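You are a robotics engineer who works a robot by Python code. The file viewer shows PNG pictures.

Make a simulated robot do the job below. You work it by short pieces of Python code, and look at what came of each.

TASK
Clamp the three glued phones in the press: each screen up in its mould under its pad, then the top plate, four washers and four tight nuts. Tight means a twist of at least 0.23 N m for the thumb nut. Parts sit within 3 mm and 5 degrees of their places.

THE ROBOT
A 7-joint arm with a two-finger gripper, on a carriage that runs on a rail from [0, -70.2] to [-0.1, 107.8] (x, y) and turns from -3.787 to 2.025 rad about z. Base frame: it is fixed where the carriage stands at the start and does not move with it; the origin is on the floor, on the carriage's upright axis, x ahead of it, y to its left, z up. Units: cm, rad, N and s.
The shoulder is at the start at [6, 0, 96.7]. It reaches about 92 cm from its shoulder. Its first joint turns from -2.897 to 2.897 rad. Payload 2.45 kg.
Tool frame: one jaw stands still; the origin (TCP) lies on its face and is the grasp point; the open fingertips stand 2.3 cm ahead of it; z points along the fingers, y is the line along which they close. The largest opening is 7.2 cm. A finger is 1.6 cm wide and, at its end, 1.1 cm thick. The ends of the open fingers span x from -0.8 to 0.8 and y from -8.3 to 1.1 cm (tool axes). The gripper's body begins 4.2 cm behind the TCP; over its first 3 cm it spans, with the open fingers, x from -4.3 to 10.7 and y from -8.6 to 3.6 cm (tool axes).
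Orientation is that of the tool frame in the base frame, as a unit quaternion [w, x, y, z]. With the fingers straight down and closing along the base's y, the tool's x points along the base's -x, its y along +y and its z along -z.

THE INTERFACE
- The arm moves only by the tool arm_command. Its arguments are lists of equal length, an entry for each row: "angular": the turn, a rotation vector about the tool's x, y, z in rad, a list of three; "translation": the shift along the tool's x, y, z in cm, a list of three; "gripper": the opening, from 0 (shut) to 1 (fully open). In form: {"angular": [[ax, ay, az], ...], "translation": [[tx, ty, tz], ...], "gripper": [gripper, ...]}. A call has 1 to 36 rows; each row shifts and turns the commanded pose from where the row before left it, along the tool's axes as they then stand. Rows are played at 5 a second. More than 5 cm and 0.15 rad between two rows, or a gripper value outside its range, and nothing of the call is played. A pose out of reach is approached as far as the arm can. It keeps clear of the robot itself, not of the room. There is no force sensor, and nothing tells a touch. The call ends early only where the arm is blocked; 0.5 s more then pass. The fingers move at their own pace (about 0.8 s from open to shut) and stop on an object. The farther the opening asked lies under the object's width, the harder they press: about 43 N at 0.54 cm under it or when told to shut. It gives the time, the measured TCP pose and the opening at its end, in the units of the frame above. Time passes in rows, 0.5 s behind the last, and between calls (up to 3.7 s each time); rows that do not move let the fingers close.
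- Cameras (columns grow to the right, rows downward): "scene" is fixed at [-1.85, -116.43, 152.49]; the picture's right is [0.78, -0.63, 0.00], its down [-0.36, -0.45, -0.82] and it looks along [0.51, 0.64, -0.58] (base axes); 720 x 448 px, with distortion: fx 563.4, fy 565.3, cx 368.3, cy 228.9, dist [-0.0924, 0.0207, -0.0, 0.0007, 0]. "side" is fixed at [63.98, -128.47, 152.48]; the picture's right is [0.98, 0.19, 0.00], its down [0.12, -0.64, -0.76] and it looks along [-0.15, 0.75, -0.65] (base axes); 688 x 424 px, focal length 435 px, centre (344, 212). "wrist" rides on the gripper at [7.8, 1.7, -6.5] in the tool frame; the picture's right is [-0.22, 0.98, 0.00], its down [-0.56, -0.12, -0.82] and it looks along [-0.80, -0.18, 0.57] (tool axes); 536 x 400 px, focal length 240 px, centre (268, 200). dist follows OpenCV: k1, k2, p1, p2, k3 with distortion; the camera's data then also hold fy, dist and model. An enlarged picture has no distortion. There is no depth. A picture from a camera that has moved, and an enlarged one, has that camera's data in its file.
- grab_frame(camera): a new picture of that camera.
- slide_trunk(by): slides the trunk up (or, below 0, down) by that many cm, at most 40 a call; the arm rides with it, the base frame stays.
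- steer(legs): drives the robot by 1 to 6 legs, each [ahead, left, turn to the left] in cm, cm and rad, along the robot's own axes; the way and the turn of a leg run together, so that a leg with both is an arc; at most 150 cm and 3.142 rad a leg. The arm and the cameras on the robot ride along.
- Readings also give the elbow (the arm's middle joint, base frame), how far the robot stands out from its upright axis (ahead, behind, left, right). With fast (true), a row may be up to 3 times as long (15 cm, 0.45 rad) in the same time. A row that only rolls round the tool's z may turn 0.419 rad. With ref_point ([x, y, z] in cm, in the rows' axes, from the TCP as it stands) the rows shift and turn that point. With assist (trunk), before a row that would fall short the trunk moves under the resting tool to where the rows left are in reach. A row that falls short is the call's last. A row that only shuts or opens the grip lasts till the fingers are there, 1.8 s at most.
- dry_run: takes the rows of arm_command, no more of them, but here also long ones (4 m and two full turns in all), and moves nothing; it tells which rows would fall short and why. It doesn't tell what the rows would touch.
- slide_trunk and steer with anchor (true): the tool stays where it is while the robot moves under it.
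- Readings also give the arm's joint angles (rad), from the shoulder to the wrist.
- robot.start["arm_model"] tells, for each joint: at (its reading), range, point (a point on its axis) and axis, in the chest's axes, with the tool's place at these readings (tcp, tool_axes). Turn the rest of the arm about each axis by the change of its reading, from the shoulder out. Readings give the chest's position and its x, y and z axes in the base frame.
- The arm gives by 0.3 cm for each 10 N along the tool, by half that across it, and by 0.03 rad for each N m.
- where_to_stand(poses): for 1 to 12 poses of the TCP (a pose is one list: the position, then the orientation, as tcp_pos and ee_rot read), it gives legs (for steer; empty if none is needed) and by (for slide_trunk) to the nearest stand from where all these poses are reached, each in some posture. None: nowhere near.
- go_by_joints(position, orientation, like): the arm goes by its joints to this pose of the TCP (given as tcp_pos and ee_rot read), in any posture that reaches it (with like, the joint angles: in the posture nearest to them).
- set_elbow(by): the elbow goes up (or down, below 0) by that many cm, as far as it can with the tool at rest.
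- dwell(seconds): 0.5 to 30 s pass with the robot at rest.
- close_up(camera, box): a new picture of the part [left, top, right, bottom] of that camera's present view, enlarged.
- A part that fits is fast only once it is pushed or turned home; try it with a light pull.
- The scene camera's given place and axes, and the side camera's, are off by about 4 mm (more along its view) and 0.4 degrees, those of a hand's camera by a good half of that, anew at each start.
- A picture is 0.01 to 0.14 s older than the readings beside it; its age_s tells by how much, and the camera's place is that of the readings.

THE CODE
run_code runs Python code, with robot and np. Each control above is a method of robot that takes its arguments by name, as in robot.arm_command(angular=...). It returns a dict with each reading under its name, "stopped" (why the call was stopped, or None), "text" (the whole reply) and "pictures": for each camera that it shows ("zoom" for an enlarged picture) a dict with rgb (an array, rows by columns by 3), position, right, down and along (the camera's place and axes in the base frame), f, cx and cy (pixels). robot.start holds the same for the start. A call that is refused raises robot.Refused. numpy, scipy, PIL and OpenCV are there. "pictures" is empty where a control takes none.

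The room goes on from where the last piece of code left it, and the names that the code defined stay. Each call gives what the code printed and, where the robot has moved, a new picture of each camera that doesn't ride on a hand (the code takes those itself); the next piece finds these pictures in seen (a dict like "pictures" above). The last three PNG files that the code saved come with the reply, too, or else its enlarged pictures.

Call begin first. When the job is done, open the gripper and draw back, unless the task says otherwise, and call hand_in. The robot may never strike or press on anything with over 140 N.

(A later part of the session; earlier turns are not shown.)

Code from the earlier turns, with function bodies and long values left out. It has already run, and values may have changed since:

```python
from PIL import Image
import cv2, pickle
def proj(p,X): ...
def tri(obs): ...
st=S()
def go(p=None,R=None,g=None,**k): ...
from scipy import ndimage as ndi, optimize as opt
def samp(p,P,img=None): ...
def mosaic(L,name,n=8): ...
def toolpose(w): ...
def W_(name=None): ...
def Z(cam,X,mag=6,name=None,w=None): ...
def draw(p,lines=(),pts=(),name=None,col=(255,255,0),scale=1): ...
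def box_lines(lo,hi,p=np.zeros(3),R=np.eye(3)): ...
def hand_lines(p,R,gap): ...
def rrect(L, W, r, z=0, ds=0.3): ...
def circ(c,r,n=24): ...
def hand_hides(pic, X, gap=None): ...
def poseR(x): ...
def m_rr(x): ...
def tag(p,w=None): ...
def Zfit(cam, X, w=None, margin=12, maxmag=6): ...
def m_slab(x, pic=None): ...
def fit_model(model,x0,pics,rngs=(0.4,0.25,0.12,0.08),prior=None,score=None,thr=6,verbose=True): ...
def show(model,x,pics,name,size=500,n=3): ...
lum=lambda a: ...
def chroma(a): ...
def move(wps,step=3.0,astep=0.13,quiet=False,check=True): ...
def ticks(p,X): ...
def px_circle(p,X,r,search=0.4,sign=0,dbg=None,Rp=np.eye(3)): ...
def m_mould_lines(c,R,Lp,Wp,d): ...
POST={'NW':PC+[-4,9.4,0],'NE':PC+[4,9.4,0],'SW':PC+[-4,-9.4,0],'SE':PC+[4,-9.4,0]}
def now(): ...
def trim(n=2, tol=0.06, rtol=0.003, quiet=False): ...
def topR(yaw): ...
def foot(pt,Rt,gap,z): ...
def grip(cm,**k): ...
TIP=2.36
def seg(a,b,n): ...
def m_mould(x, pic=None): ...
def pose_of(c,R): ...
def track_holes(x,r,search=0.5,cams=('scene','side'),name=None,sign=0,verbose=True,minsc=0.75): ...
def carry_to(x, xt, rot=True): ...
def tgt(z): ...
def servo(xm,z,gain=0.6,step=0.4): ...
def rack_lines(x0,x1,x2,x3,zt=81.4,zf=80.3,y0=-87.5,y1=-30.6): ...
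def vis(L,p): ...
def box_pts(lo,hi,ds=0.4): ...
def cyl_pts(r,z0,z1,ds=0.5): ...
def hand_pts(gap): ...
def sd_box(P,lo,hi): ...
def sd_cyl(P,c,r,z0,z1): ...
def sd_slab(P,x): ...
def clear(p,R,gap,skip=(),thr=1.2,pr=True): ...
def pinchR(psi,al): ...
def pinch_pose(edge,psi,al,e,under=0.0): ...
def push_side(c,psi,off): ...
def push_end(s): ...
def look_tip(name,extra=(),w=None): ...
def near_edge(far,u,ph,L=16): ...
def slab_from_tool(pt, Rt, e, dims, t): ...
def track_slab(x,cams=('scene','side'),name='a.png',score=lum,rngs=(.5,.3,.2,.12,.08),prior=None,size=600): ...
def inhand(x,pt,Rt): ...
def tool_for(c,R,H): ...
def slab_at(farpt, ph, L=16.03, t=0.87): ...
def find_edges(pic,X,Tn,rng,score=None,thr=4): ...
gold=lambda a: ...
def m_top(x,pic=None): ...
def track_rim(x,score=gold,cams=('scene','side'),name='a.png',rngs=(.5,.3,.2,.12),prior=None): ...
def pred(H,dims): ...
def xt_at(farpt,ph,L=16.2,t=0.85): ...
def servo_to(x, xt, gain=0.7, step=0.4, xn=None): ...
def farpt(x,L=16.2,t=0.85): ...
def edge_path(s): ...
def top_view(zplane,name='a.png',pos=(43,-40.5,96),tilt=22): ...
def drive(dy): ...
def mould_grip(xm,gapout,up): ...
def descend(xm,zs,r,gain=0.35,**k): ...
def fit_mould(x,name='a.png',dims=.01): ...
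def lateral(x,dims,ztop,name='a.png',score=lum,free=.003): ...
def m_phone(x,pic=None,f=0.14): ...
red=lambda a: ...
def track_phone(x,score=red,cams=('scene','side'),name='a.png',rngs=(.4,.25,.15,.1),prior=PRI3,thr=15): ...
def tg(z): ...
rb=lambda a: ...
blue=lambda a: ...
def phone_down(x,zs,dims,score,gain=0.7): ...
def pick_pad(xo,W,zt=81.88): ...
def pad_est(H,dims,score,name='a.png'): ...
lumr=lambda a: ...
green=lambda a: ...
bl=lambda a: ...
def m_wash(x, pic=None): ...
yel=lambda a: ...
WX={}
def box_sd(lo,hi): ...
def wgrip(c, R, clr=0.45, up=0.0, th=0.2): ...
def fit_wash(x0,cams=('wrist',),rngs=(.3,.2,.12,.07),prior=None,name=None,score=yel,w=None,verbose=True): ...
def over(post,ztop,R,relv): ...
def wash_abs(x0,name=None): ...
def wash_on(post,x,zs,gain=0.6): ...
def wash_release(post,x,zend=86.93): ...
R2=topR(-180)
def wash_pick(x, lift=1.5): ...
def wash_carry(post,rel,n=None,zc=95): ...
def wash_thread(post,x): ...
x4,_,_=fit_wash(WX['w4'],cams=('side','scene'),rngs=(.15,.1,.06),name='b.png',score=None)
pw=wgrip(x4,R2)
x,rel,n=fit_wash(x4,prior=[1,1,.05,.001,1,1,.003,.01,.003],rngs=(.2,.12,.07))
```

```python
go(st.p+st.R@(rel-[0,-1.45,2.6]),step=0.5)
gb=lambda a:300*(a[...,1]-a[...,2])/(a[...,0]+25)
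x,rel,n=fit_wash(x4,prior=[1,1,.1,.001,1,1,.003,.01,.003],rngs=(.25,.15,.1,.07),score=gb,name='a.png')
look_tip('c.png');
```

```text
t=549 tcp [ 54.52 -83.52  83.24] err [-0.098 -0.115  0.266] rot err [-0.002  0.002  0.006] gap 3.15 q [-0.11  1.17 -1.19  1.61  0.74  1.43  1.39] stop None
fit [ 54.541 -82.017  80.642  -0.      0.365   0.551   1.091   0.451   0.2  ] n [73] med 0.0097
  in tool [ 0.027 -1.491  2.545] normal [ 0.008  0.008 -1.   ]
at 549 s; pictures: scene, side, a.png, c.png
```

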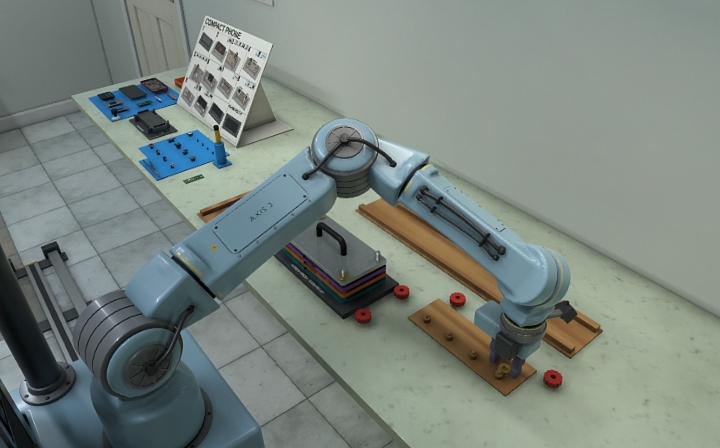

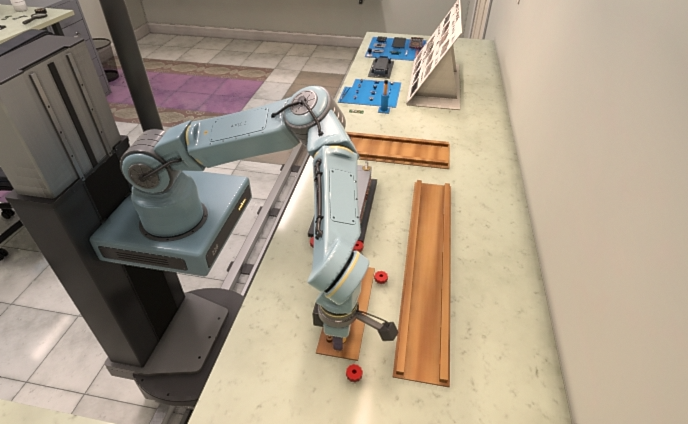

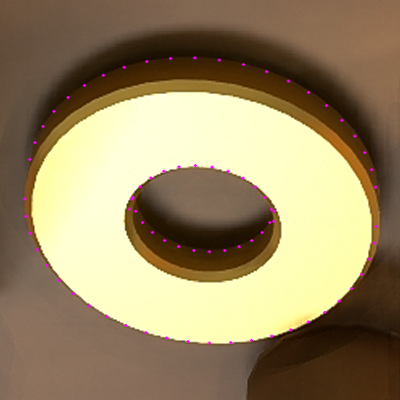

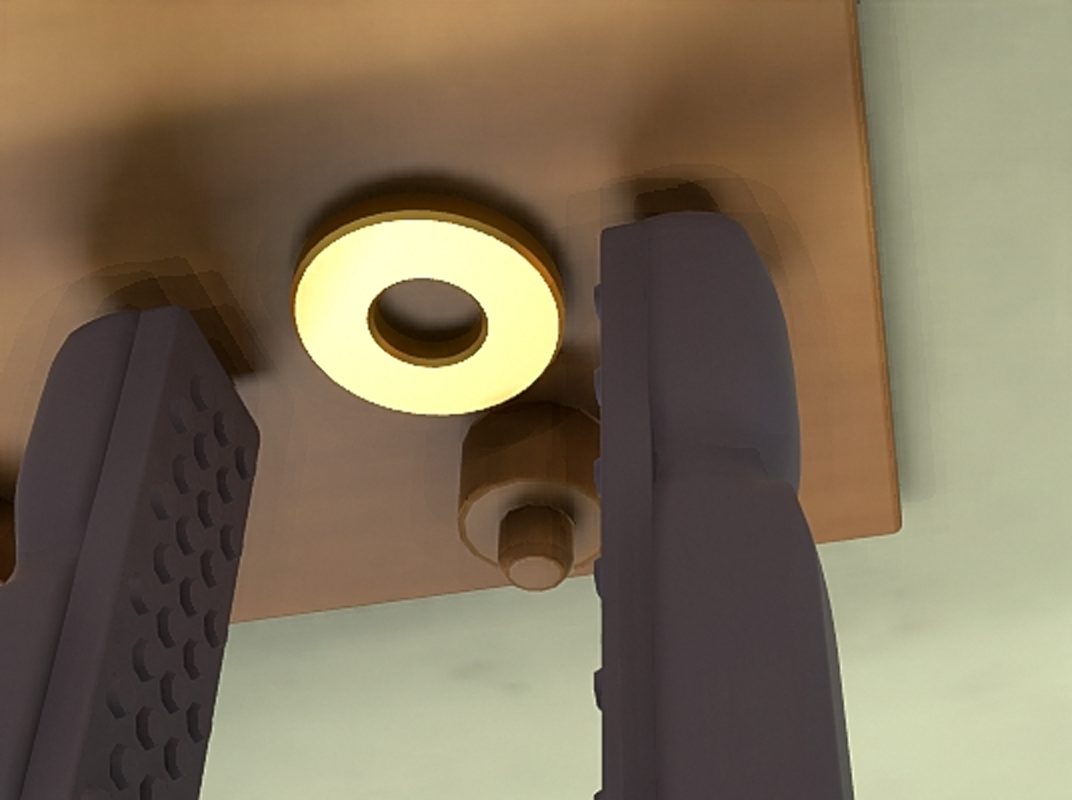

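```python
pr=[1,1,1,.001,1,1,.003,.01,.003]
d=rel-[0,-1.13,2.10]; p1=st.p+st.R@[d[0],d[1],0]; move([(p1,None,None,0.3),(p1+st.R@[0,0,d[2]],None,None,0.15)])
x,rel,n=fit_wash(x,prior=pr,score=gb,rngs=(.25,.15,.1,.07))
if rel[2]>2.21:
    go(st.p+st.R@[0,0,rel[2]-2.1],step=0.15); x,rel,n=fit_wash(x,prior=pr,score=gb,rngs=(.25,.15,.1,.07))
grip(2.45,quiet=True); grip(1.85)
x,rel,n=fit_wash(x,score=gb,rngs=(.2,.15,.1,.07)); Hw=inhand(x,*now())
go(st.p+[0,0,2.5],step=0.4)
x,rel,n=fit_wash(pred(Hw,[]),score=gb,rngs=(.2,.15,.1,.07),name='a.png')
look_tip('c.png');
```

```text
t=550 tcp [ 54.61 -83.22  82.73] err [-0.035 -0.176  0.201] rot err [-0.002  0.002  0.006] gap 3.15 q [-0.12  1.17 -1.19  1.61  0.75  1.42  1.39] stop None
fit [ 53.798 -81.712  79.822  -0.      0.205   0.094   1.09    0.46    0.2  ] n [55] med 0.0169
  in tool [-0.801 -1.477  2.9  ] normal [-0.001  0.006 -1.   ]
t=551 tcp [ 54.6  -83.22  82.72] err [-0.045 -0.176  0.99 ] rot err [-0.     0.     0.006] gap 3.15 q [-0.12  1.18 -1.18  1.61  0.75  1.42  1.39] stop None
fit [ 53.736 -81.682  79.753  -0.      0.097  -0.058   1.09    0.459   0.2  ] n [56] med 0.0157
  in tool [-0.858 -1.502  2.962] normal [-0.002  0.002 -1.   ]
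t=552 tcp [ 54.59 -83.19  82.72] err [-0.055 -0.146  0.99 ] rot err [-0.    -0.004  0.004] gap 2.08 q [-0.12  1.17 -1.18  1.61  0.75  1.42  1.39] stop None
fit [ 53.722 -81.804  79.757  -0.      1.708  -0.327   1.09    0.458   0.2  ] n [44] med 0.0195
  in tool [-0.848 -1.371  2.943] normal [-0.003  0.03  -1.   ]
t=554 tcp [ 54.52 -83.13  84.49] err [-0.125 -0.086  0.26 ] rot err [-0.    -0.002  0.008] gap 2.08 q [-0.12  1.14 -1.2   1.61  0.72  1.44  1.4 ] stop None
fit [ 54.624 -82.153  82.431   0.148   0.544  -0.21    1.09    0.448   0.2  ] n [56] med 0.0069
  in tool [ 0.12  -0.947  2.032] normal [-0.002  0.01  -1.   ]
at 554 s; pictures: scene, side, a.png, c.png
```

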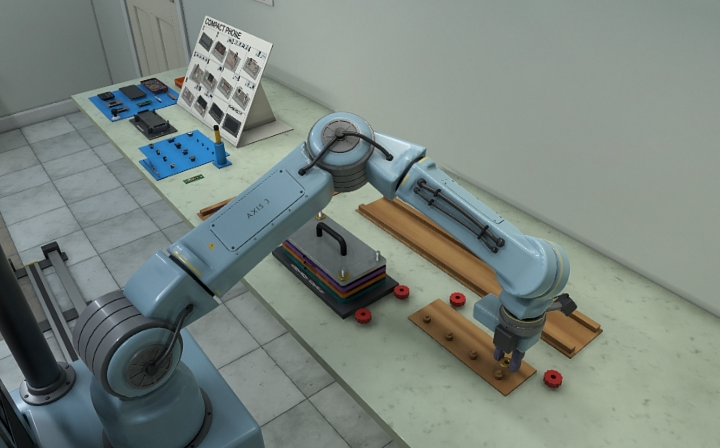

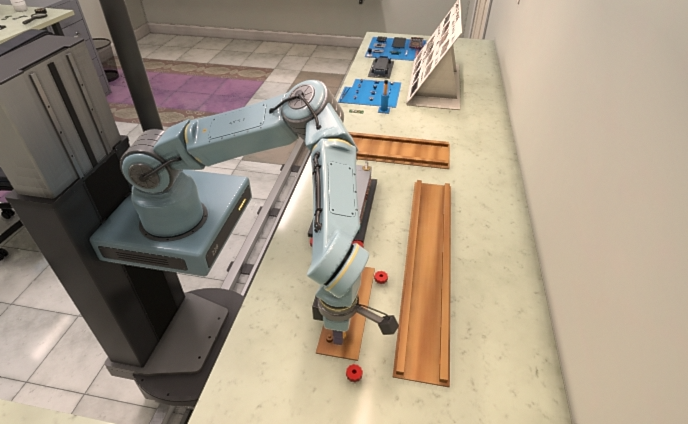

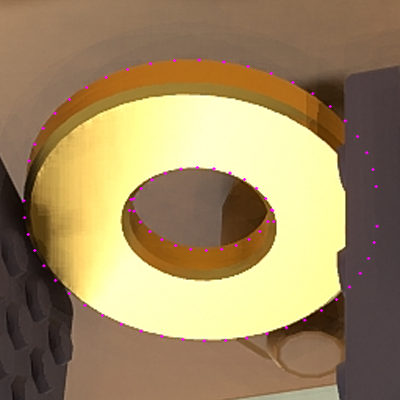

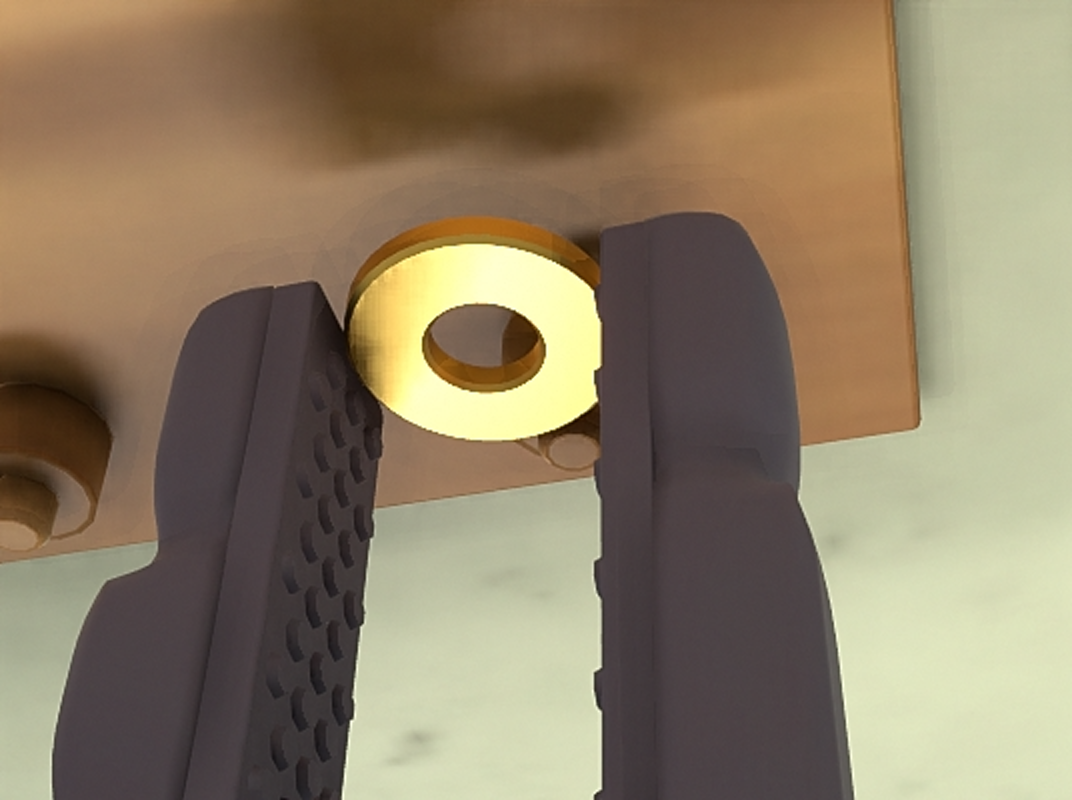

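```python
x=wash_carry('SE',np.array([0.03,-1.0,2.12]),zc=96)
```

```text
t=560 tcp [ 52.81 -52.58  91.39] err [-0.245 -0.12   0.02 ] rot err [-0.007  0.001  0.004] gap 2.08 q [-0.74  0.7  -0.98  1.92  0.42  1.09  0.67] stop None
in hand [ 0.002 -1.009  2.179] [ 0.006  0.002 -1.   ]
over [-0.244 -0.051] 89.12326469091546 [-0.694  0.177]
at 560 s; pictures: scene, side, a.png
```

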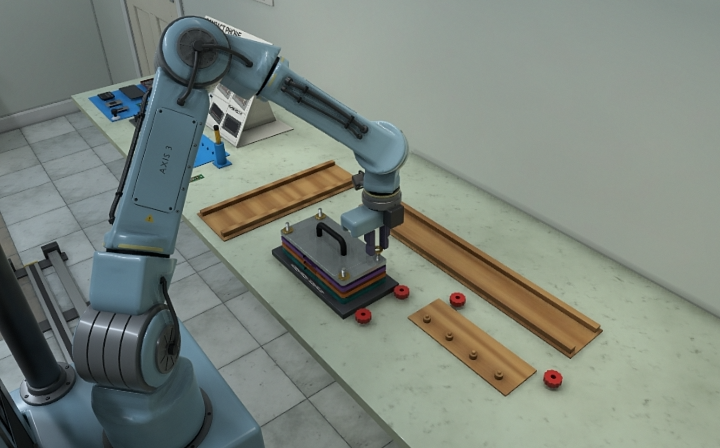

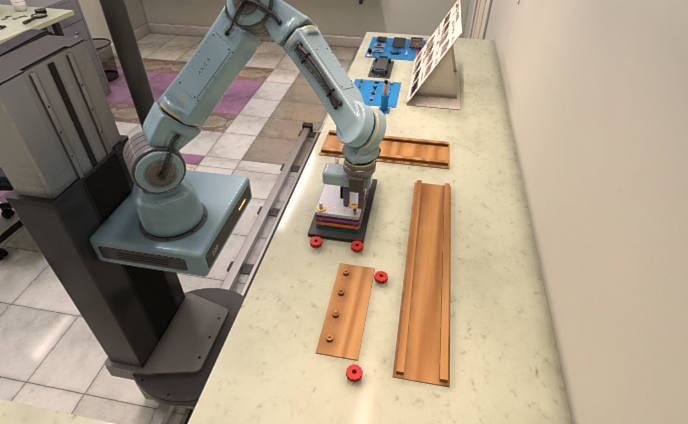

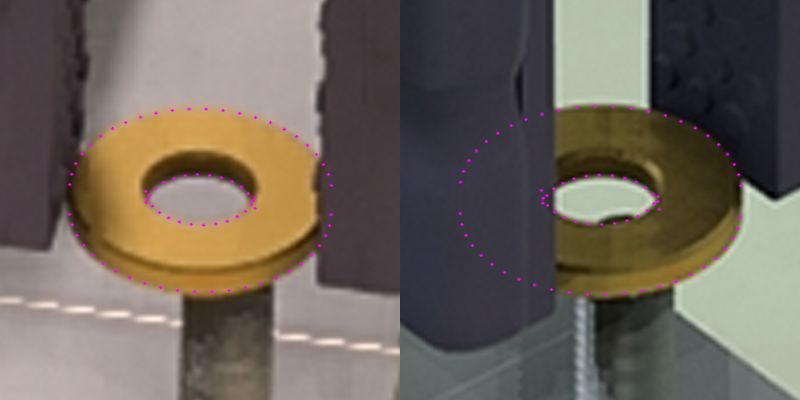

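```python
x=wash_on('SE',x,[89.1],gain=0.85)
x=wash_thread('SE',x)
look_tip('b.png');
```

```text
z 89.1 washer [-0.021 -0.028] 89.14 tilt [-0.663  0.061]
z 88.95 washer [-0.028 -0.037] 88.95 tilt [-0.873 -0.012]
z 88.55 washer [-0.026 -0.031] 88.58 tilt [-1.136 -0.082]
z 88.2 washer [ 0.019 -0.028] 88.14 tilt [-1.051 -0.103]
at 563 s; pictures: scene, side, a.png, b.png
```

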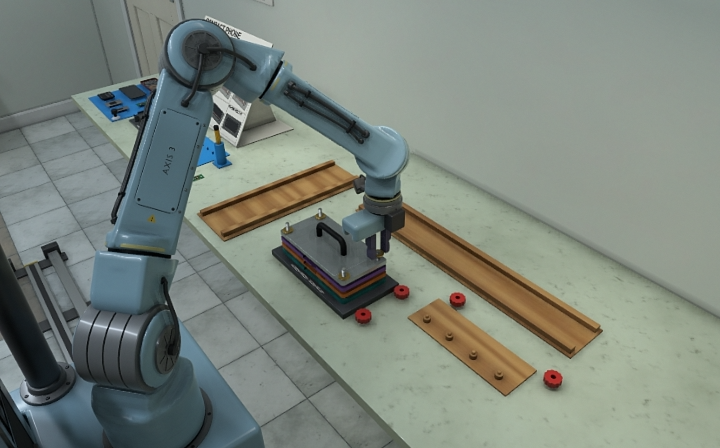

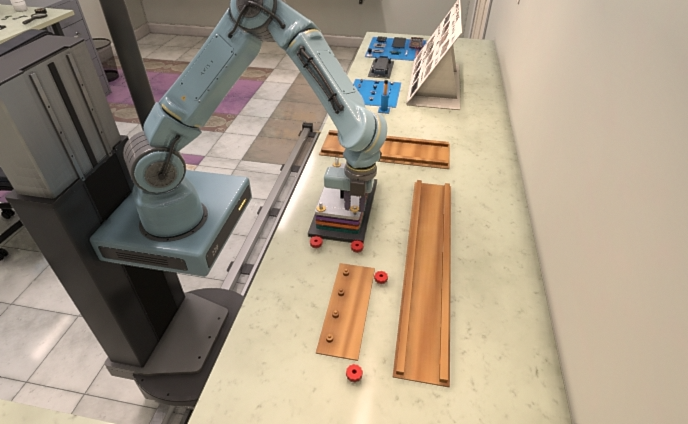

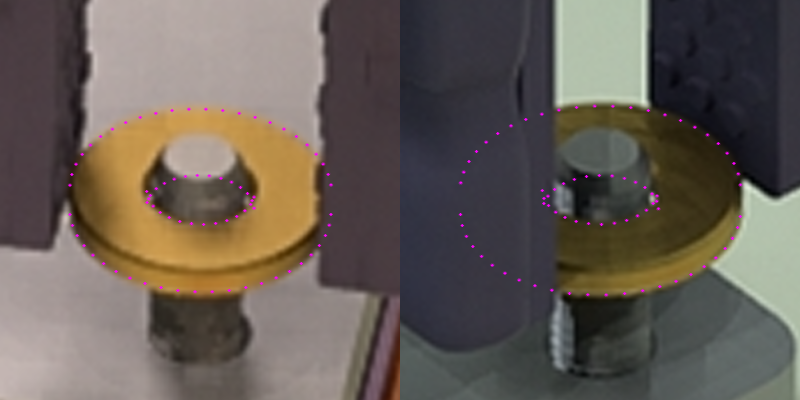

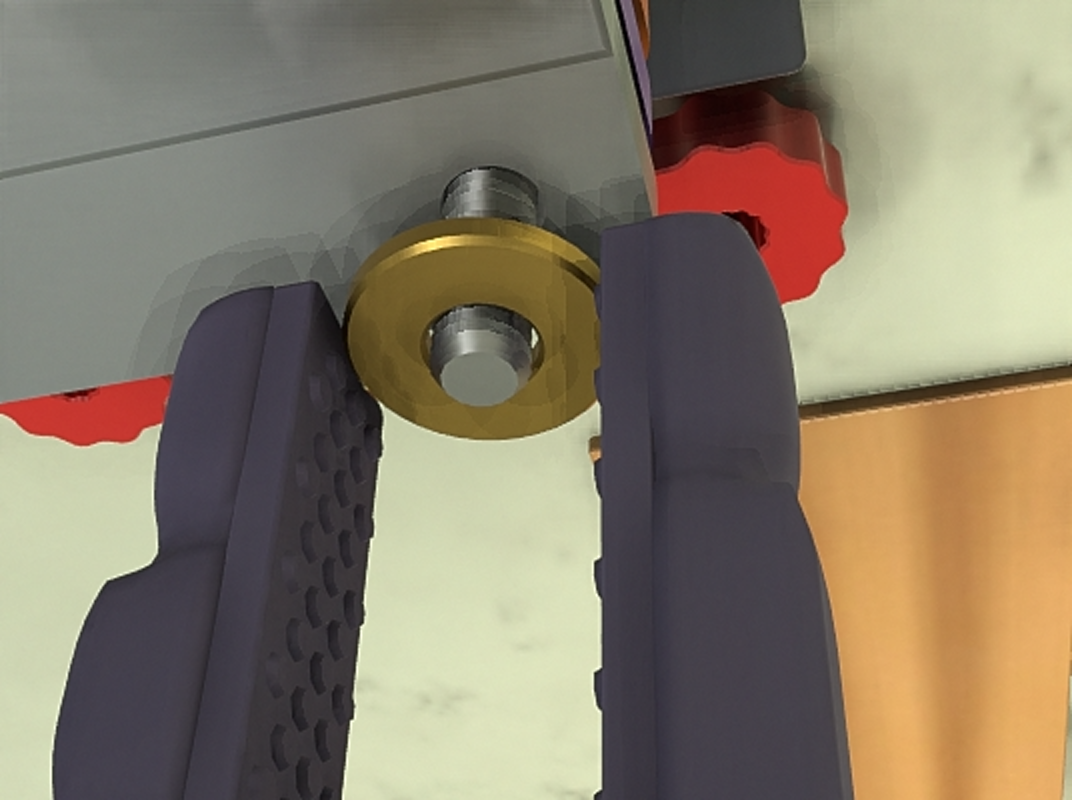

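```python
x=wash_release('SE',x,zend=86.97)
NS={'n1':[44.0,-58.0,81.57],'n2':[53.65,-57.56,81.57],'n3':[60.27,-65.77,81.57],'n4':[58.39,-88.71,81.57]}
ims=[]
for c in ['scene','side']:
    for k,X in NS.items():
        p=Z(c,X,6); u,v=proj(p,np.array(X)-[0,0,.5])[0].astype(int); h=85; a=p['rgb'][max(v-h,0):v+h,max(u-h,0):u+h]
        ims.append(cv2.resize(a,(340,340),interpolation=cv2.INTER_CUBIC))
Image.fromarray(np.vstack([np.hstack(ims[:4]),np.hstack(ims[4:])])).save('b.png')
```

```text
t=564 tcp [ 53.07 -52.45  89.23] err [-0.217 -0.091  0.027] rot err [-0.004  0.004  0.003] gap 2.08 q [-0.71  0.73 -0.95  1.93  0.48  1.04  0.66] stop None
before release [ 0.01  -0.025] 87.04116398384028 [-0.517 -0.126]
t=564 tcp [ 53.09 -52.42  89.24] err [-0.197 -0.061  0.037] rot err [-0.006  0.003  0.003] gap 3.16 q [-0.71  0.73 -0.95  1.93  0.48  1.05  0.66] stop None
t=566 tcp [ 53.38 -52.45  94.07] err [-0.257 -0.091 -0.133] rot err [-0.006  0.003  0.003] gap 3.16 q [-0.76  0.67 -1.02  1.87  0.35  1.18  0.69] stop None
seated [-0.056 -0.045] 86.85162249321176 [-0.488  0.185]
at 566 s; pictures: scene, side, a.png, b.png
```

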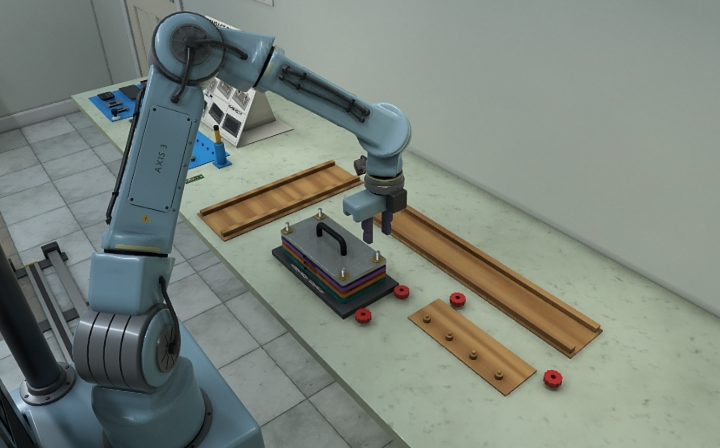

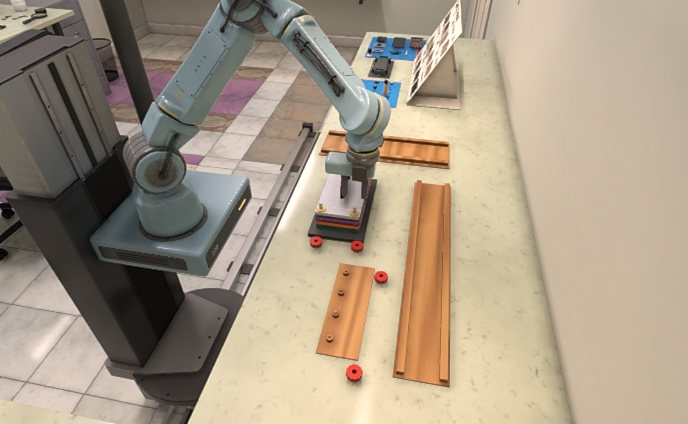

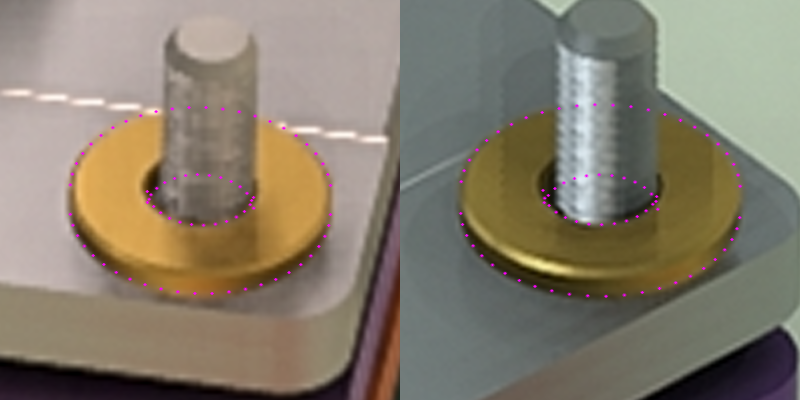

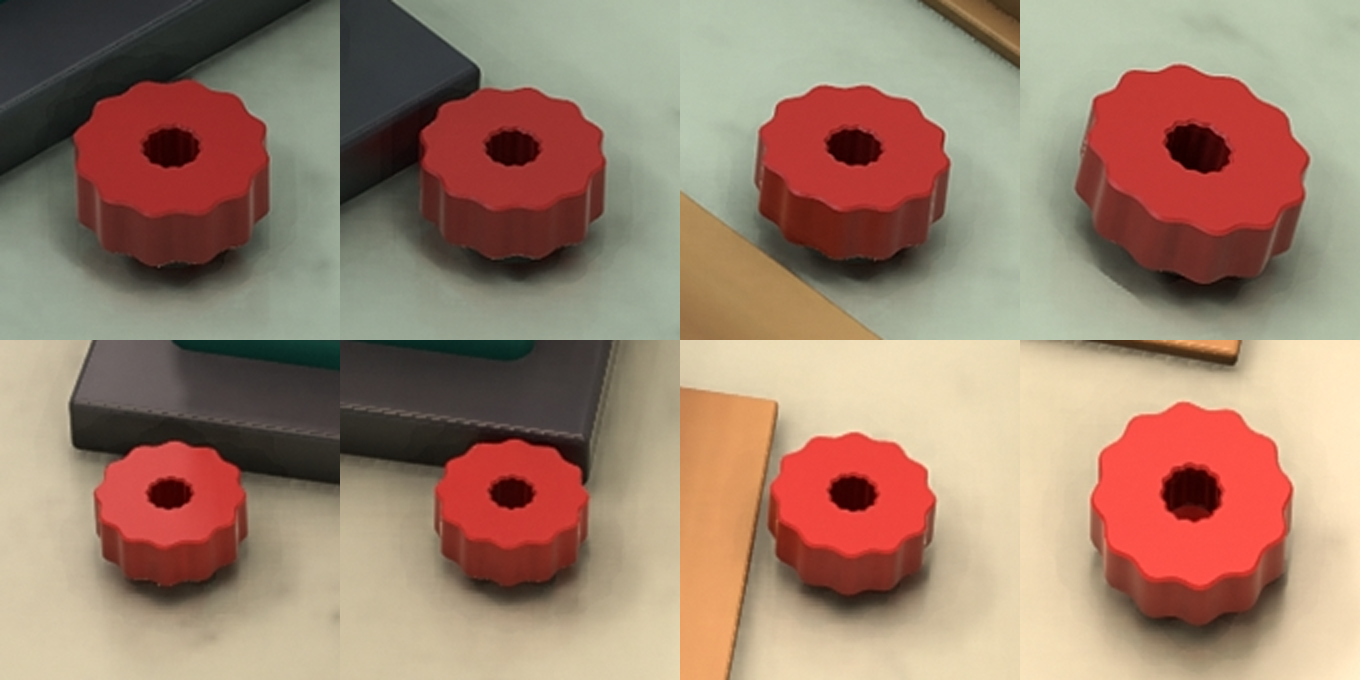

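```python
def m_nut(x,pic=None):
    # x: centre of top face, yaw, tilts, r mean, lobe amplitude, hole r, knob height
    R=poseR(x); a=np.linspace(0,2*np.pi,96,endpoint=False)
    def pts(a): 
        r=x[6]+x[7]*np.cos(12*a); return np.stack([r*np.cos(a),r*np.sin(a),0*a],1)
    P=pts(a); T=pts(a+1e-3)-pts(a-1e-3); T/=np.linalg.norm(T,axis=1,keepdims=True)
    Q,Tq=circ([0,0,0],x[8],24)
    return np.vstack([P,Q])@R.T+x[:3],np.vstack([T,Tq])@R.T
def lobe_phase(p,c,Rp=np.eye(3),r=1.4):
    a=np.linspace(0,2*np.pi,360,endpoint=False); o=Rp.T@(p['position']-c); ao=np.arctan2(o[1],o[0])
    f=0
    for rr in(r-.04,r,r+.04):
        P=c+(np.stack([rr*np.cos(a),rr*np.sin(a),0*a],1))@Rp.T; im=samp(p,P); f=f+(im[:,0]-im[:,1])
    w=np.clip(-np.cos(a-ao)+0.3,0,1)*~hand_hides(p,P); f=f-ndi.uniform_filter1d(f,30,mode='wrap')
    z=(w*f*np.exp(12j*a)).sum()/(w.sum()+1e-6); return z
redl=lambda a:100*np.log(a[...,0]+20)+150*(a[...,0]-a[...,1])/(a.mean(-1)+30)
NX={}; L=[]
for k,X in NS.items():
    pics=[Z(c,X,6) for c in('scene','side')]
    obs=[px_circle(p,X,0.41,0.4,1)[0] for p in pics]; c,res=tri(obs)
    zz=[lobe_phase(p,c) for p in pics]; ph=np.degrees(np.angle(sum(zz)))/12; print(k,c,res,[round(np.degrees(np.angle(z))/12,1) for z in zz])
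    x=fit_model(m_nut,list(c)+[ph,0,0,1.4,0.06,0.41,1.0],pics,rngs=(.12,.08,.06),prior=[1,1,1,10,2,2,.1,.1,.1,.01],score=redl)
    NX[k]=x; L+=show(m_nut,x,pics,None,size=340)
mosaic(L,'a.png',4)
```

```text
n1 [ 43.994 -58.014  81.573] [0.0, 0.0] [np.float64(9.4), np.float64(9.5)]
fit [ 43.995 -57.99   81.544   9.66    2.193   0.229   1.44    0.044   0.346   1.   ] n [120, 120] med 0.0088
n2 [ 53.647 -57.563  81.577] [0.007, 0.007] [np.float64(6.8), np.float64(6.7)]
fit [ 53.641 -57.532  81.555   6.929   1.433   0.888   1.449   0.043   0.36    1.   ] n [120, 120] med 0.0087
n3 [ 60.264 -65.768  81.572] [0.004, 0.004] [np.float64(5.4), np.float64(5.1)]
fit [ 60.264 -65.771  81.543   5.084   0.291   0.109   1.425   0.047   0.357   1.   ] n [120, 120] med 0.0086
n4 [ 58.382 -88.707  81.567] [0.007, 0.007] [np.float64(-14.7), np.float64(-14.9)]
fit [ 58.383 -88.703  81.539 -14.875   0.09    0.048   1.43    0.05    0.367   1.   ] n [120, 120] med 0.0068
at 566 s; pictures: a.png
```

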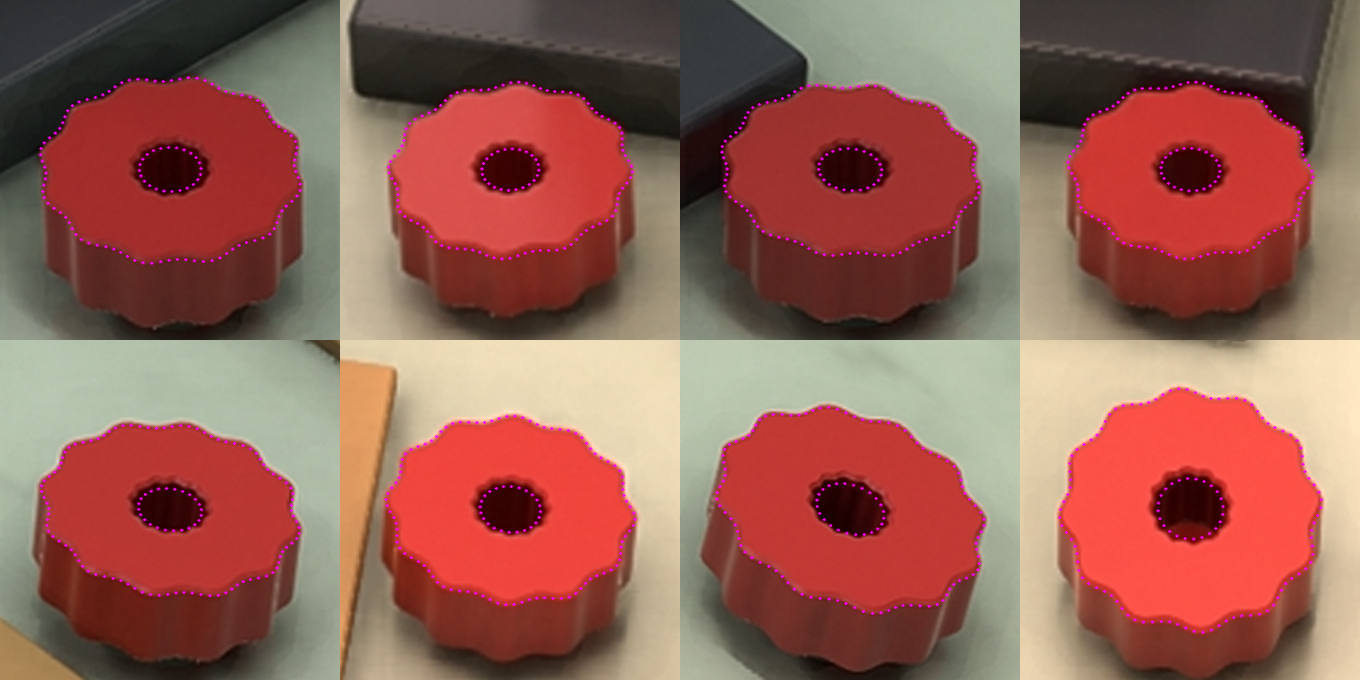

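```python
ND=[1.435,0.047,0.36,1.0]
def ngrip(c,R,clr=0.45,deep=1.15):
    return np.array(c[:3])+R@np.array([0,1.45+clr,deep-TIP])
for k in['n1','n2']:
    for j in range(-7,6):
        yaw=NX[k][3]+15+30*j; R=topR(yaw); p=ngrip(NX[k],R)
        cl=clear(p,R,3.9,skip=('table','floor',k),thr=1.6,pr=False)+clear(ngrip(NX[k],R,0),R,2.9,skip=('table','floor',k),thr=1.6,pr=False); cl.sort()
        print(k,round(yaw,1),cl[:3])
```

```text
n1 -185.3 [(-0.58, 'moving', 'base'), (-0.28, 'moving', 'base'), (-0.27, 'body', 'posts')]
n1 -155.3 [(-0.58, 'moving', 'base'), (-0.33, 'moving', 'base'), (-0.07, 'body', 'posts')]
n1 -125.3 [(-0.16, 'cam', 'posts'), (-0.15, 'moving', 'base'), (-0.07, 'cam', 'posts')]
n1 -95.3 [(-0.64, 'cam', 'handle'), (-0.56, 'cam', 'handle'), (0.96, 'bracket', 'handle')]
n1 -65.3 [(0.32, 'fixed', 'base'), (0.5, 'fixed', 'base'), (0.57, 'body', 'top')]
n1 -35.3 [(-0.49, 'fixed', 'base'), (-0.22, 'fixed', 'base'), (0.35, 'body', 'stack')]
n1 -5.3 [(-0.58, 'fixed', 'base'), (-0.28, 'fixed', 'base'), (0.35, 'body', 'stack')]
n1 24.7 [(-0.58, 'fixed', 'base'), (-0.33, 'fixed', 'base'), (0.18, 'body', 'posts')]
n1 54.7 [(-0.13, 'bbox', 'posts'), (-0.11, 'bbox', 'posts'), (-0.09, 'fixed', 'base')]
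n1 84.7 [(0.84, 'bbox', 'posts'), (0.84, 'bbox', 'posts'), (1.15, 'bbox', 'stack')]
n1 114.7 [(0.27, 'moving', 'base'), (0.35, 'body', 'stack'), (0.35, 'body', 'stack')]
n1 144.7 [(-0.57, 'moving', 'base'), (-0.22, 'moving', 'base'), (0.35, 'body', 'stack')]
n1 174.7 [(-0.58, 'moving', 'base'), (-0.28, 'moving', 'base'), (-0.27, 'body', 'posts')]
n2 -188.1 [(-0.57, 'moving', 'base'), (-0.57, 'moving', 'base'), (-0.11, 'body', 'posts')]
n2 -158.1 [(-0.57, 'moving', 'base'), (-0.57, 'moving', 'base'), (-0.25, 'body', 'posts')]
n2 -128.1 [(-0.57, 'moving', 'base'), (-0.34, 'moving', 'base'), (0.37, 'body', 'stack')]
n2 -98.1 [(0.64, 'moving', 'base'), (0.72, 'moving', 'base'), (0.87, 'body', 'top')]
n2 -68.1 [(0.51, 'fixed', 'base'), (0.52, 'fixed', 'base'), (1.48, 'cam', 'stack')]
n2 -38.1 [(-0.64, 'cam', 'handle'), (-0.63, 'cam', 'handle'), (-0.4, 'fixed', 'base')]
n2 -8.1 [(-0.57, 'fixed', 'base'), (-0.57, 'fixed', 'base'), (-0.03, 'body', 'posts')]
n2 21.9 [(-0.57, 'fixed', 'base'), (-0.57, 'fixed', 'base'), (0.19, 'fixed', 'top')]
n2 51.9 [(-0.54, 'fixed', 'base'), (-0.34, 'fixed', 'base'), (0.35, 'bbox', 'posts')]
n2 81.9 [(0.15, 'bbox', 'posts'), (0.16, 'bbox', 'posts'), (0.65, 'fixed', 'base')]
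n2 111.9 [(0.51, 'moving', 'base'), (0.55, 'moving', 'base'), (0.63, 'bbox', 'posts')]
n2 141.9 [(-0.38, 'moving', 'base'), (-0.37, 'moving', 'base'), (0.6, 'body', 'top')]
n2 171.9 [(-0.57, 'moving', 'base'), (-0.57, 'moving', 'base'), (-0.11, 'body', 'posts')]
at 566 s; pictures: none, as the robot has not moved
```

```python
def fit_nut(x0,cams=('wrist',),rngs=(.25,.15,.1,.06),prior=None,name=None,w=None,verbose=True):
    w=w or W_(); x0=np.concatenate([x0[:6],ND])
    pics=[tag(Z(c,x0[:3],4 if c=='wrist' else 6,w=w),w) for c in cams]
    x=fit_model(m_nut,x0,pics,rngs=rngs,prior=prior or [1,1,1,10,2,2,.003,.01,.02,.01],score=redl,verbose=verbose)
    if name: show(m_nut,x,pics,name,size=400)
    rel=w['Rt'].T@(x[:3]-w['pt']); n=w['Rt'].T@poseR(x)[:,2]
    ya=np.degrees(np.arctan2(w['Rt'][1,1],w['Rt'][0,1])); ph=(x[3]+15-ya+15)%30-15
    if verbose: print('  in tool',rel,'normal',n,'valley off closing axis',round(ph,1))
    return x,rel,n,ph
Rn=topR(84.7); pn=ngrip(NX['n1'],Rn)
move([([st.p[0],st.p[1],97],None,None,2),([pn[0],pn[1]-1,97],Rn,3.9/7.2,2.0),(pn+[0,0,4],None,None,2.0),(pn+[0,0,1.9],None,None,1.0)]); trim()
x,rel,n,ph=fit_nut(NX['n1'],prior=[1,1,.05,10,1,1,.003,.01,.02,.01],name='a.png')
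look_tip('b.png'); Z('scene',[44,-56,86],5,'c.png');
```

```text
t=573 tcp [ 41.86 -57.93  84.66] err [-0.243 -0.116  0.006] rot err [-0.004 -0.004  0.003] gap 3.85 q [-0.12  0.46 -0.24  2.34  0.17  0.43 -1.95] stop None
trim 1 err [-0.042 -0.082  0.017] rot [ 0.002  0.003 -0.002]
fit [ 43.945 -57.994  81.576   9.722   1.56   -0.12    1.436   0.052   0.39    1.   ] n [117] med 0.0049
  in tool [-0.076 -1.894  3.09 ] normal [ 0.025 -0.002 -1.   ] valley off closing axis 0.1
at 574 s; pictures: scene, side, a.png, b.png, c.png
```

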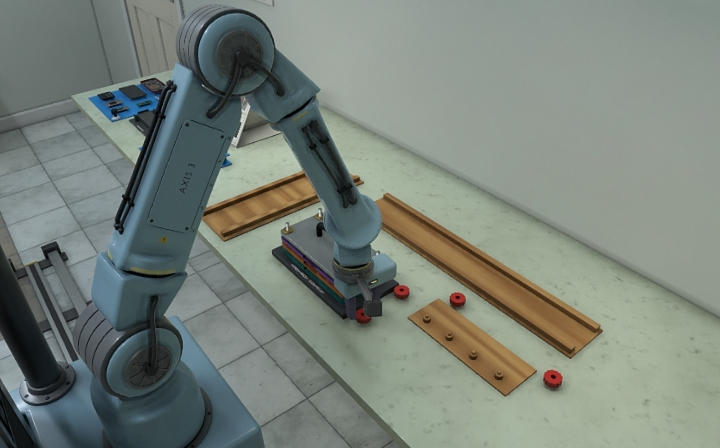

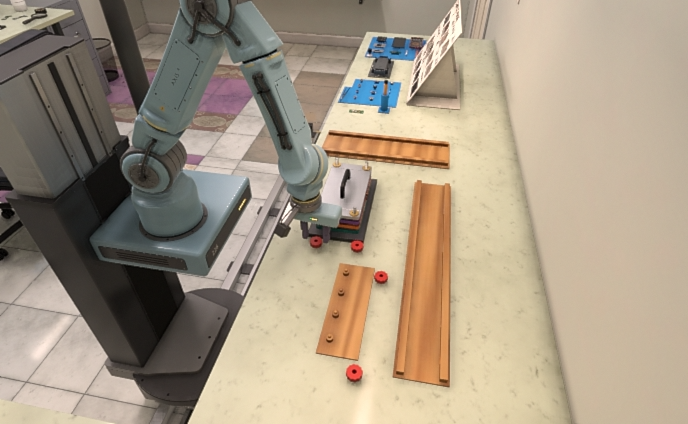

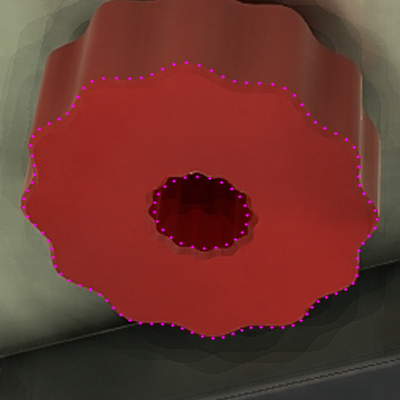

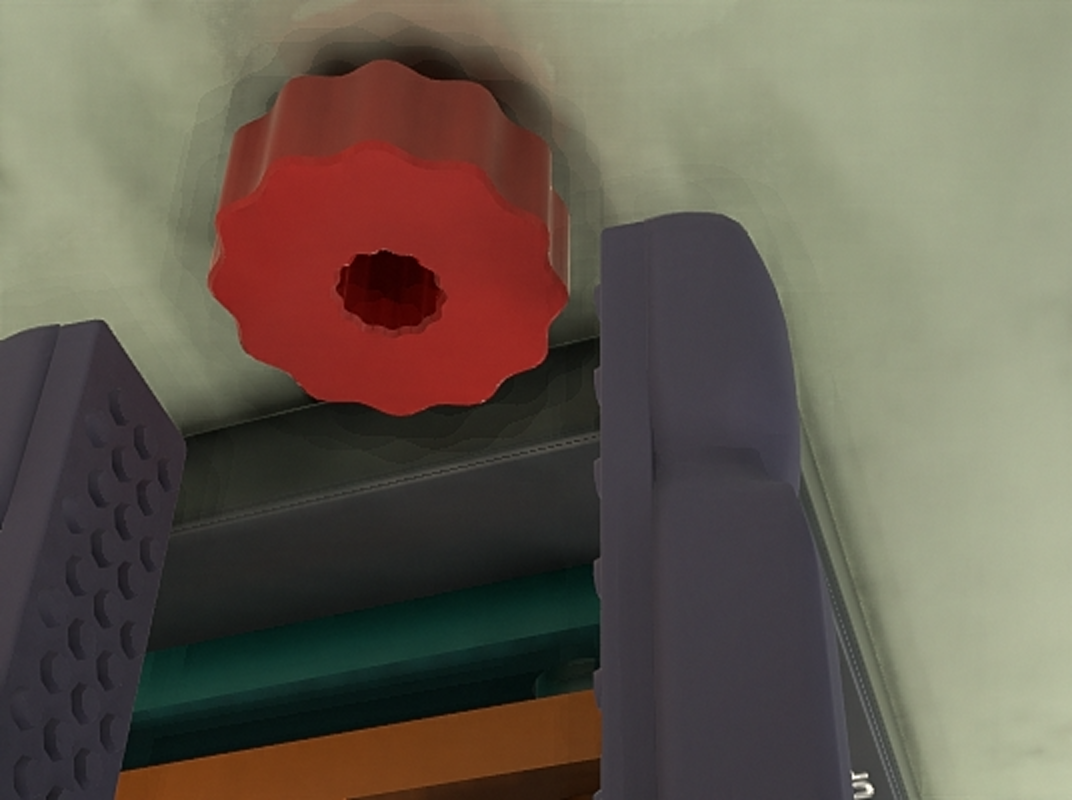

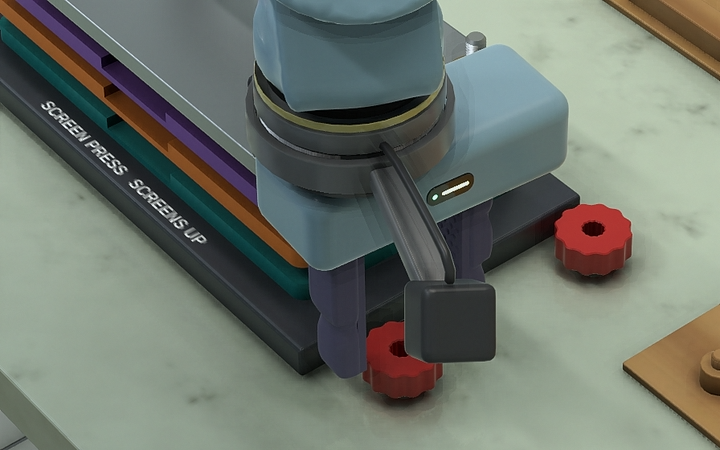

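```python
def nut_pick(x,rel):
    pr=[1,1,.05,10,1,1,.003,.01,.02,.01]
    d=rel-[0,-1.85,1.2]; d[2]=min(d[2],st.p[2]-82.7); assert np.abs(d[:2]).max()<0.5
    go(st.p+st.R@d,step=0.5,quiet=True)
    x,rel,n,ph=fit_nut(x,prior=pr)
    d=rel-[0,-1.46,1.2]; assert np.abs(d).max()<0.7; d[2]=np.clip(d[2],-.15,.15)
    go(st.p+st.R@d,step=0.25,quiet=True)
    x,rel,n,ph=fit_nut(x,prior=pr)
    grip(3.15,quiet=True); grip(0)
    x,rel,n,ph=fit_nut(x); Hn=inhand(x,*now())
    go(st.p+[0,0,1.5],step=0.5)
    return fit_nut(pred(Hn,[]),name='a.png')
x,rel,n,ph=nut_pick(x,rel)
look_tip('b.png'); Z('side',x[:3],6,'c.png');
```

```text
fit [ 43.977 -58.026  81.561   9.771   0.921   0.055   1.435   0.052   0.387   1.   ] n [115] med 0.0054
  in tool [ 0.061 -1.799  1.186] normal [ 0.013 -0.001 -1.   ] valley off closing axis 0.3
fit [ 44.002 -58.052  81.562   9.598   0.912  -0.176   1.435   0.051   0.388   1.   ] n [99] med 0.0043
  in tool [ 0.005 -1.518  1.179] normal [ 0.013  0.002 -1.   ] valley off closing axis 0.2
t=578 tcp [ 42.46 -57.93  82.75] err [-0.026 -0.095 -0.029] rot err [ 0.003  0.003 -0.005] gap 2.83 q [-0.08  0.51 -0.2   2.32  0.2   0.39 -1.96] stop None
fit [ 43.856 -58.067  81.61    9.345   0.505  -0.135   1.435   0.051   0.389   1.   ] n [84] med 0.0038
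  in tool [ 0.033 -1.381  1.127] normal [ 0.006  0.003 -1.   ] valley off closing axis -0.1
t=579 tcp [ 42.54 -57.81  84.25] err [ 0.054  0.025 -0.029] rot err [ 0.003  0.003 -0.005] gap 2.83 q [-0.13  0.47 -0.26  2.32  0.2   0.45 -1.98] stop None
fit [ 43.938 -57.984  83.198   9.348   0.42   -0.084   1.435   0.051   0.39    1.   ] n [84] med 0.0039
  in tool [ 0.032 -1.38   1.129] normal [ 0.005  0.003 -1.   ] valley off closing axis -0.0
at 579 s; pictures: scene, side, a.png, b.png, c.png
```

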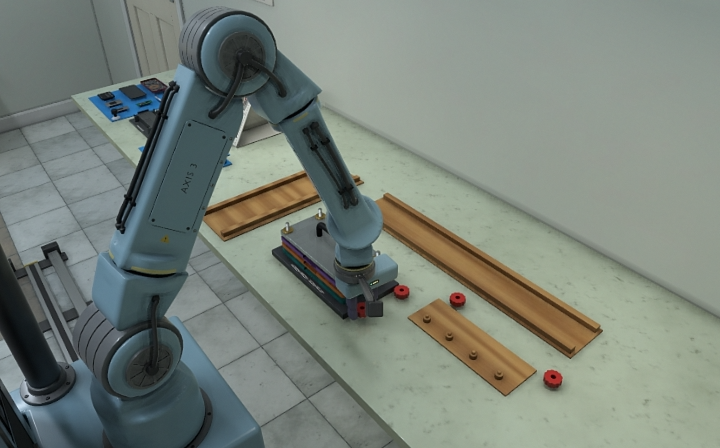

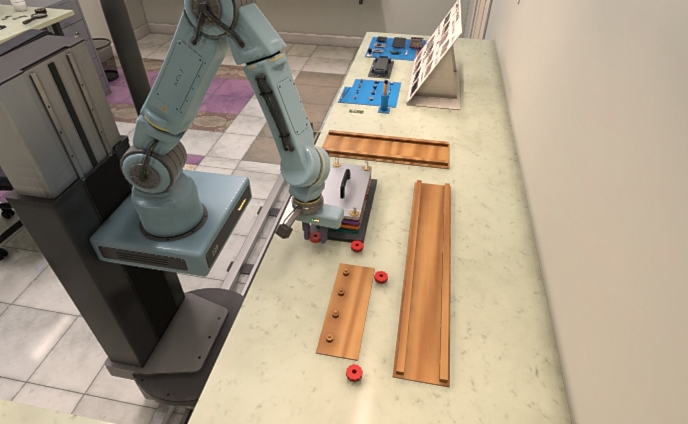

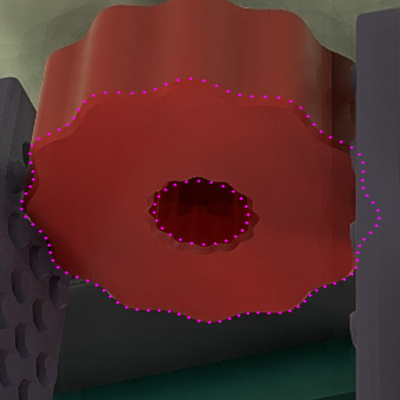

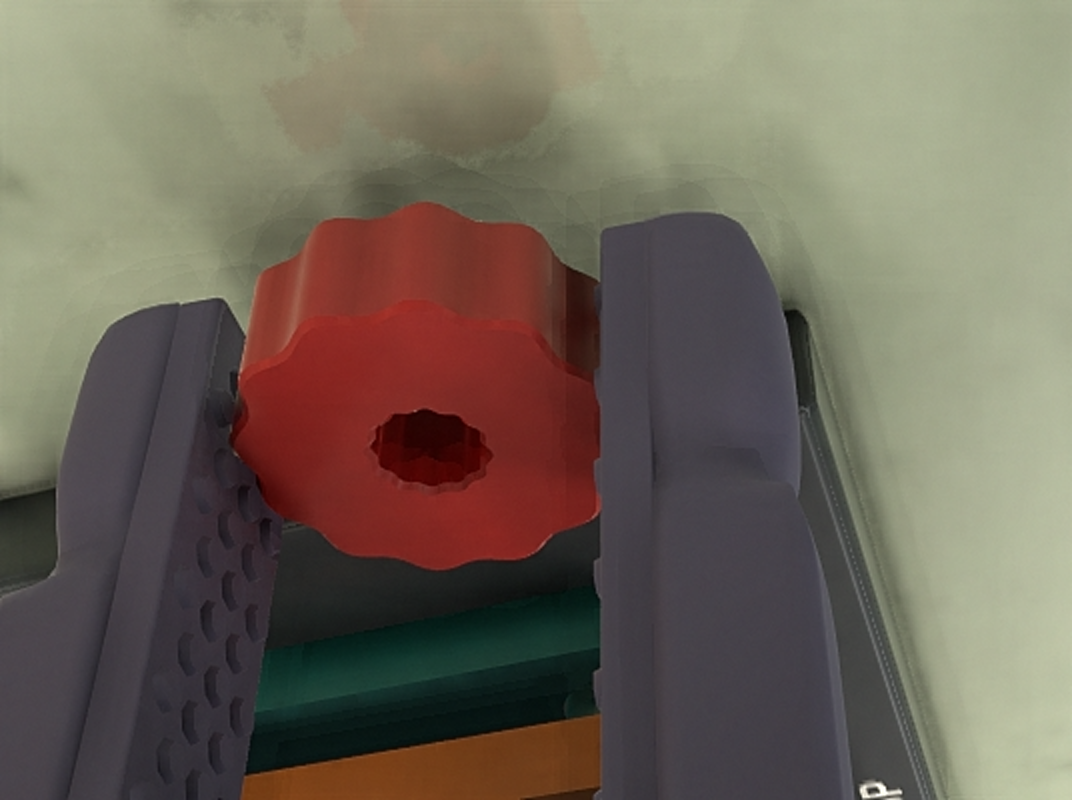

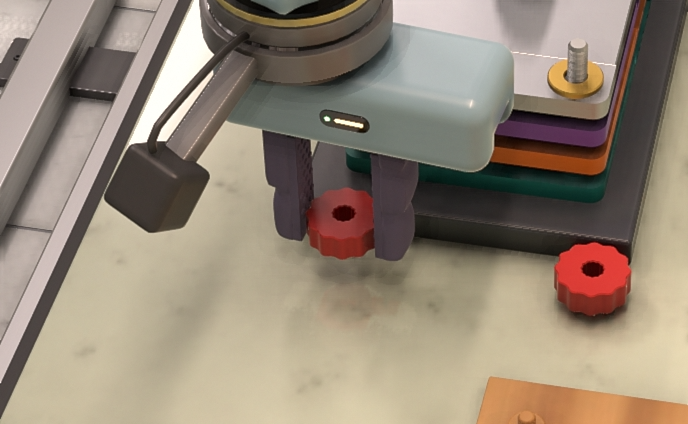

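```python
REL=rel.copy()
def nut_tcp(post,ztop,R,rel=None):
    rel=REL if rel is None else rel
    return np.array([POST[post][0],POST[post][1],ztop])-R@rel
pt_=nut_tcp('SW',92.2,st.R)
move([([st.p[0],st.p[1]-0.5,pt_[2]],None,None,1.5),(pt_,None,None,1.5)])
print(robot.start['arm_model'])
for per in(0.4,0.149):
    try:
        d=robot.dry_run(angular=[[0,0,per]]*3,translation=[[0,0,0]]*3,gripper=[0]*3,ref_point=[0,-1.4,0]); print(per,d['text'])
    except Exception as e: print(per,e)
for ang in(-1.0,-1.2,-1.5,4.5,5.0,5.4):
    n=12
    d=robot.dry_run(angular=[[0,0,ang/n]]*n,translation=[[0,0,0]]*n,gripper=[0]*n,ref_point=[0,-1.4,0]); print(ang,d['text'][:300])
```

```text
t=581 tcp [ 42.64 -52.17  93.42] err [-0.044  0.1    0.091] rot err [ 0.003  0.003 -0.005] gap 2.83 q [-0.34  0.27 -0.31  2.23 -0.07  0.77 -1.74] stop None
{'at': [1.47114, 0.06615, -0.07365, 1.9628, -0.36181, 1.31179, -1.91428], 'range': [[-2.86234, 2.86234], [-1.46608, 2.05949], [-2.56563, 2.56563], [0.03491, 2.56563], [-2.86234, 2.86234], [-2.86234, 2.86234], [-3.00197, 3.00197]], 'point': [[6.0, 0.0, -16.84], [6.0, 0.0, 0.0], [6.08, -0.8, 12.15], [6.37, -6.49, 40.25], [6.65, -17.48, 39.1], [7.12, -37.24, 29.35], [7.12, -37.24, 22.35]], 'axis': [[0.0, 0.0, -1.0], [0.995, 0.0996, 0.0], [0.0066, -0.0658, 0.9978], [0.9996, 0.0263, -0.0049], [0.0214, -0.8967, -0.4421], [0.8154, -0.2918, -0.5], [0.0001, -0.0001, -1.0]], 'slides': [False, False, False, False, False, False, False], 'tcp': [7.12, -37.25, 11.19], 'tool_axes': [[-1.0, 0.0002, -0.0001], [0.0002, 1.0, -0.0001], [0.0001, -0.0001, -1.0]]}
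0.4 every row is in reach
0.149 every row is in reach
-1.0 every row is in reach
-1.2 every row is in reach
-1.5 every row is in reach
4.5 every row is in reach
5.0 every row is in reach
5.4 every row is in reach
at 581 s; pictures: scene, side
```

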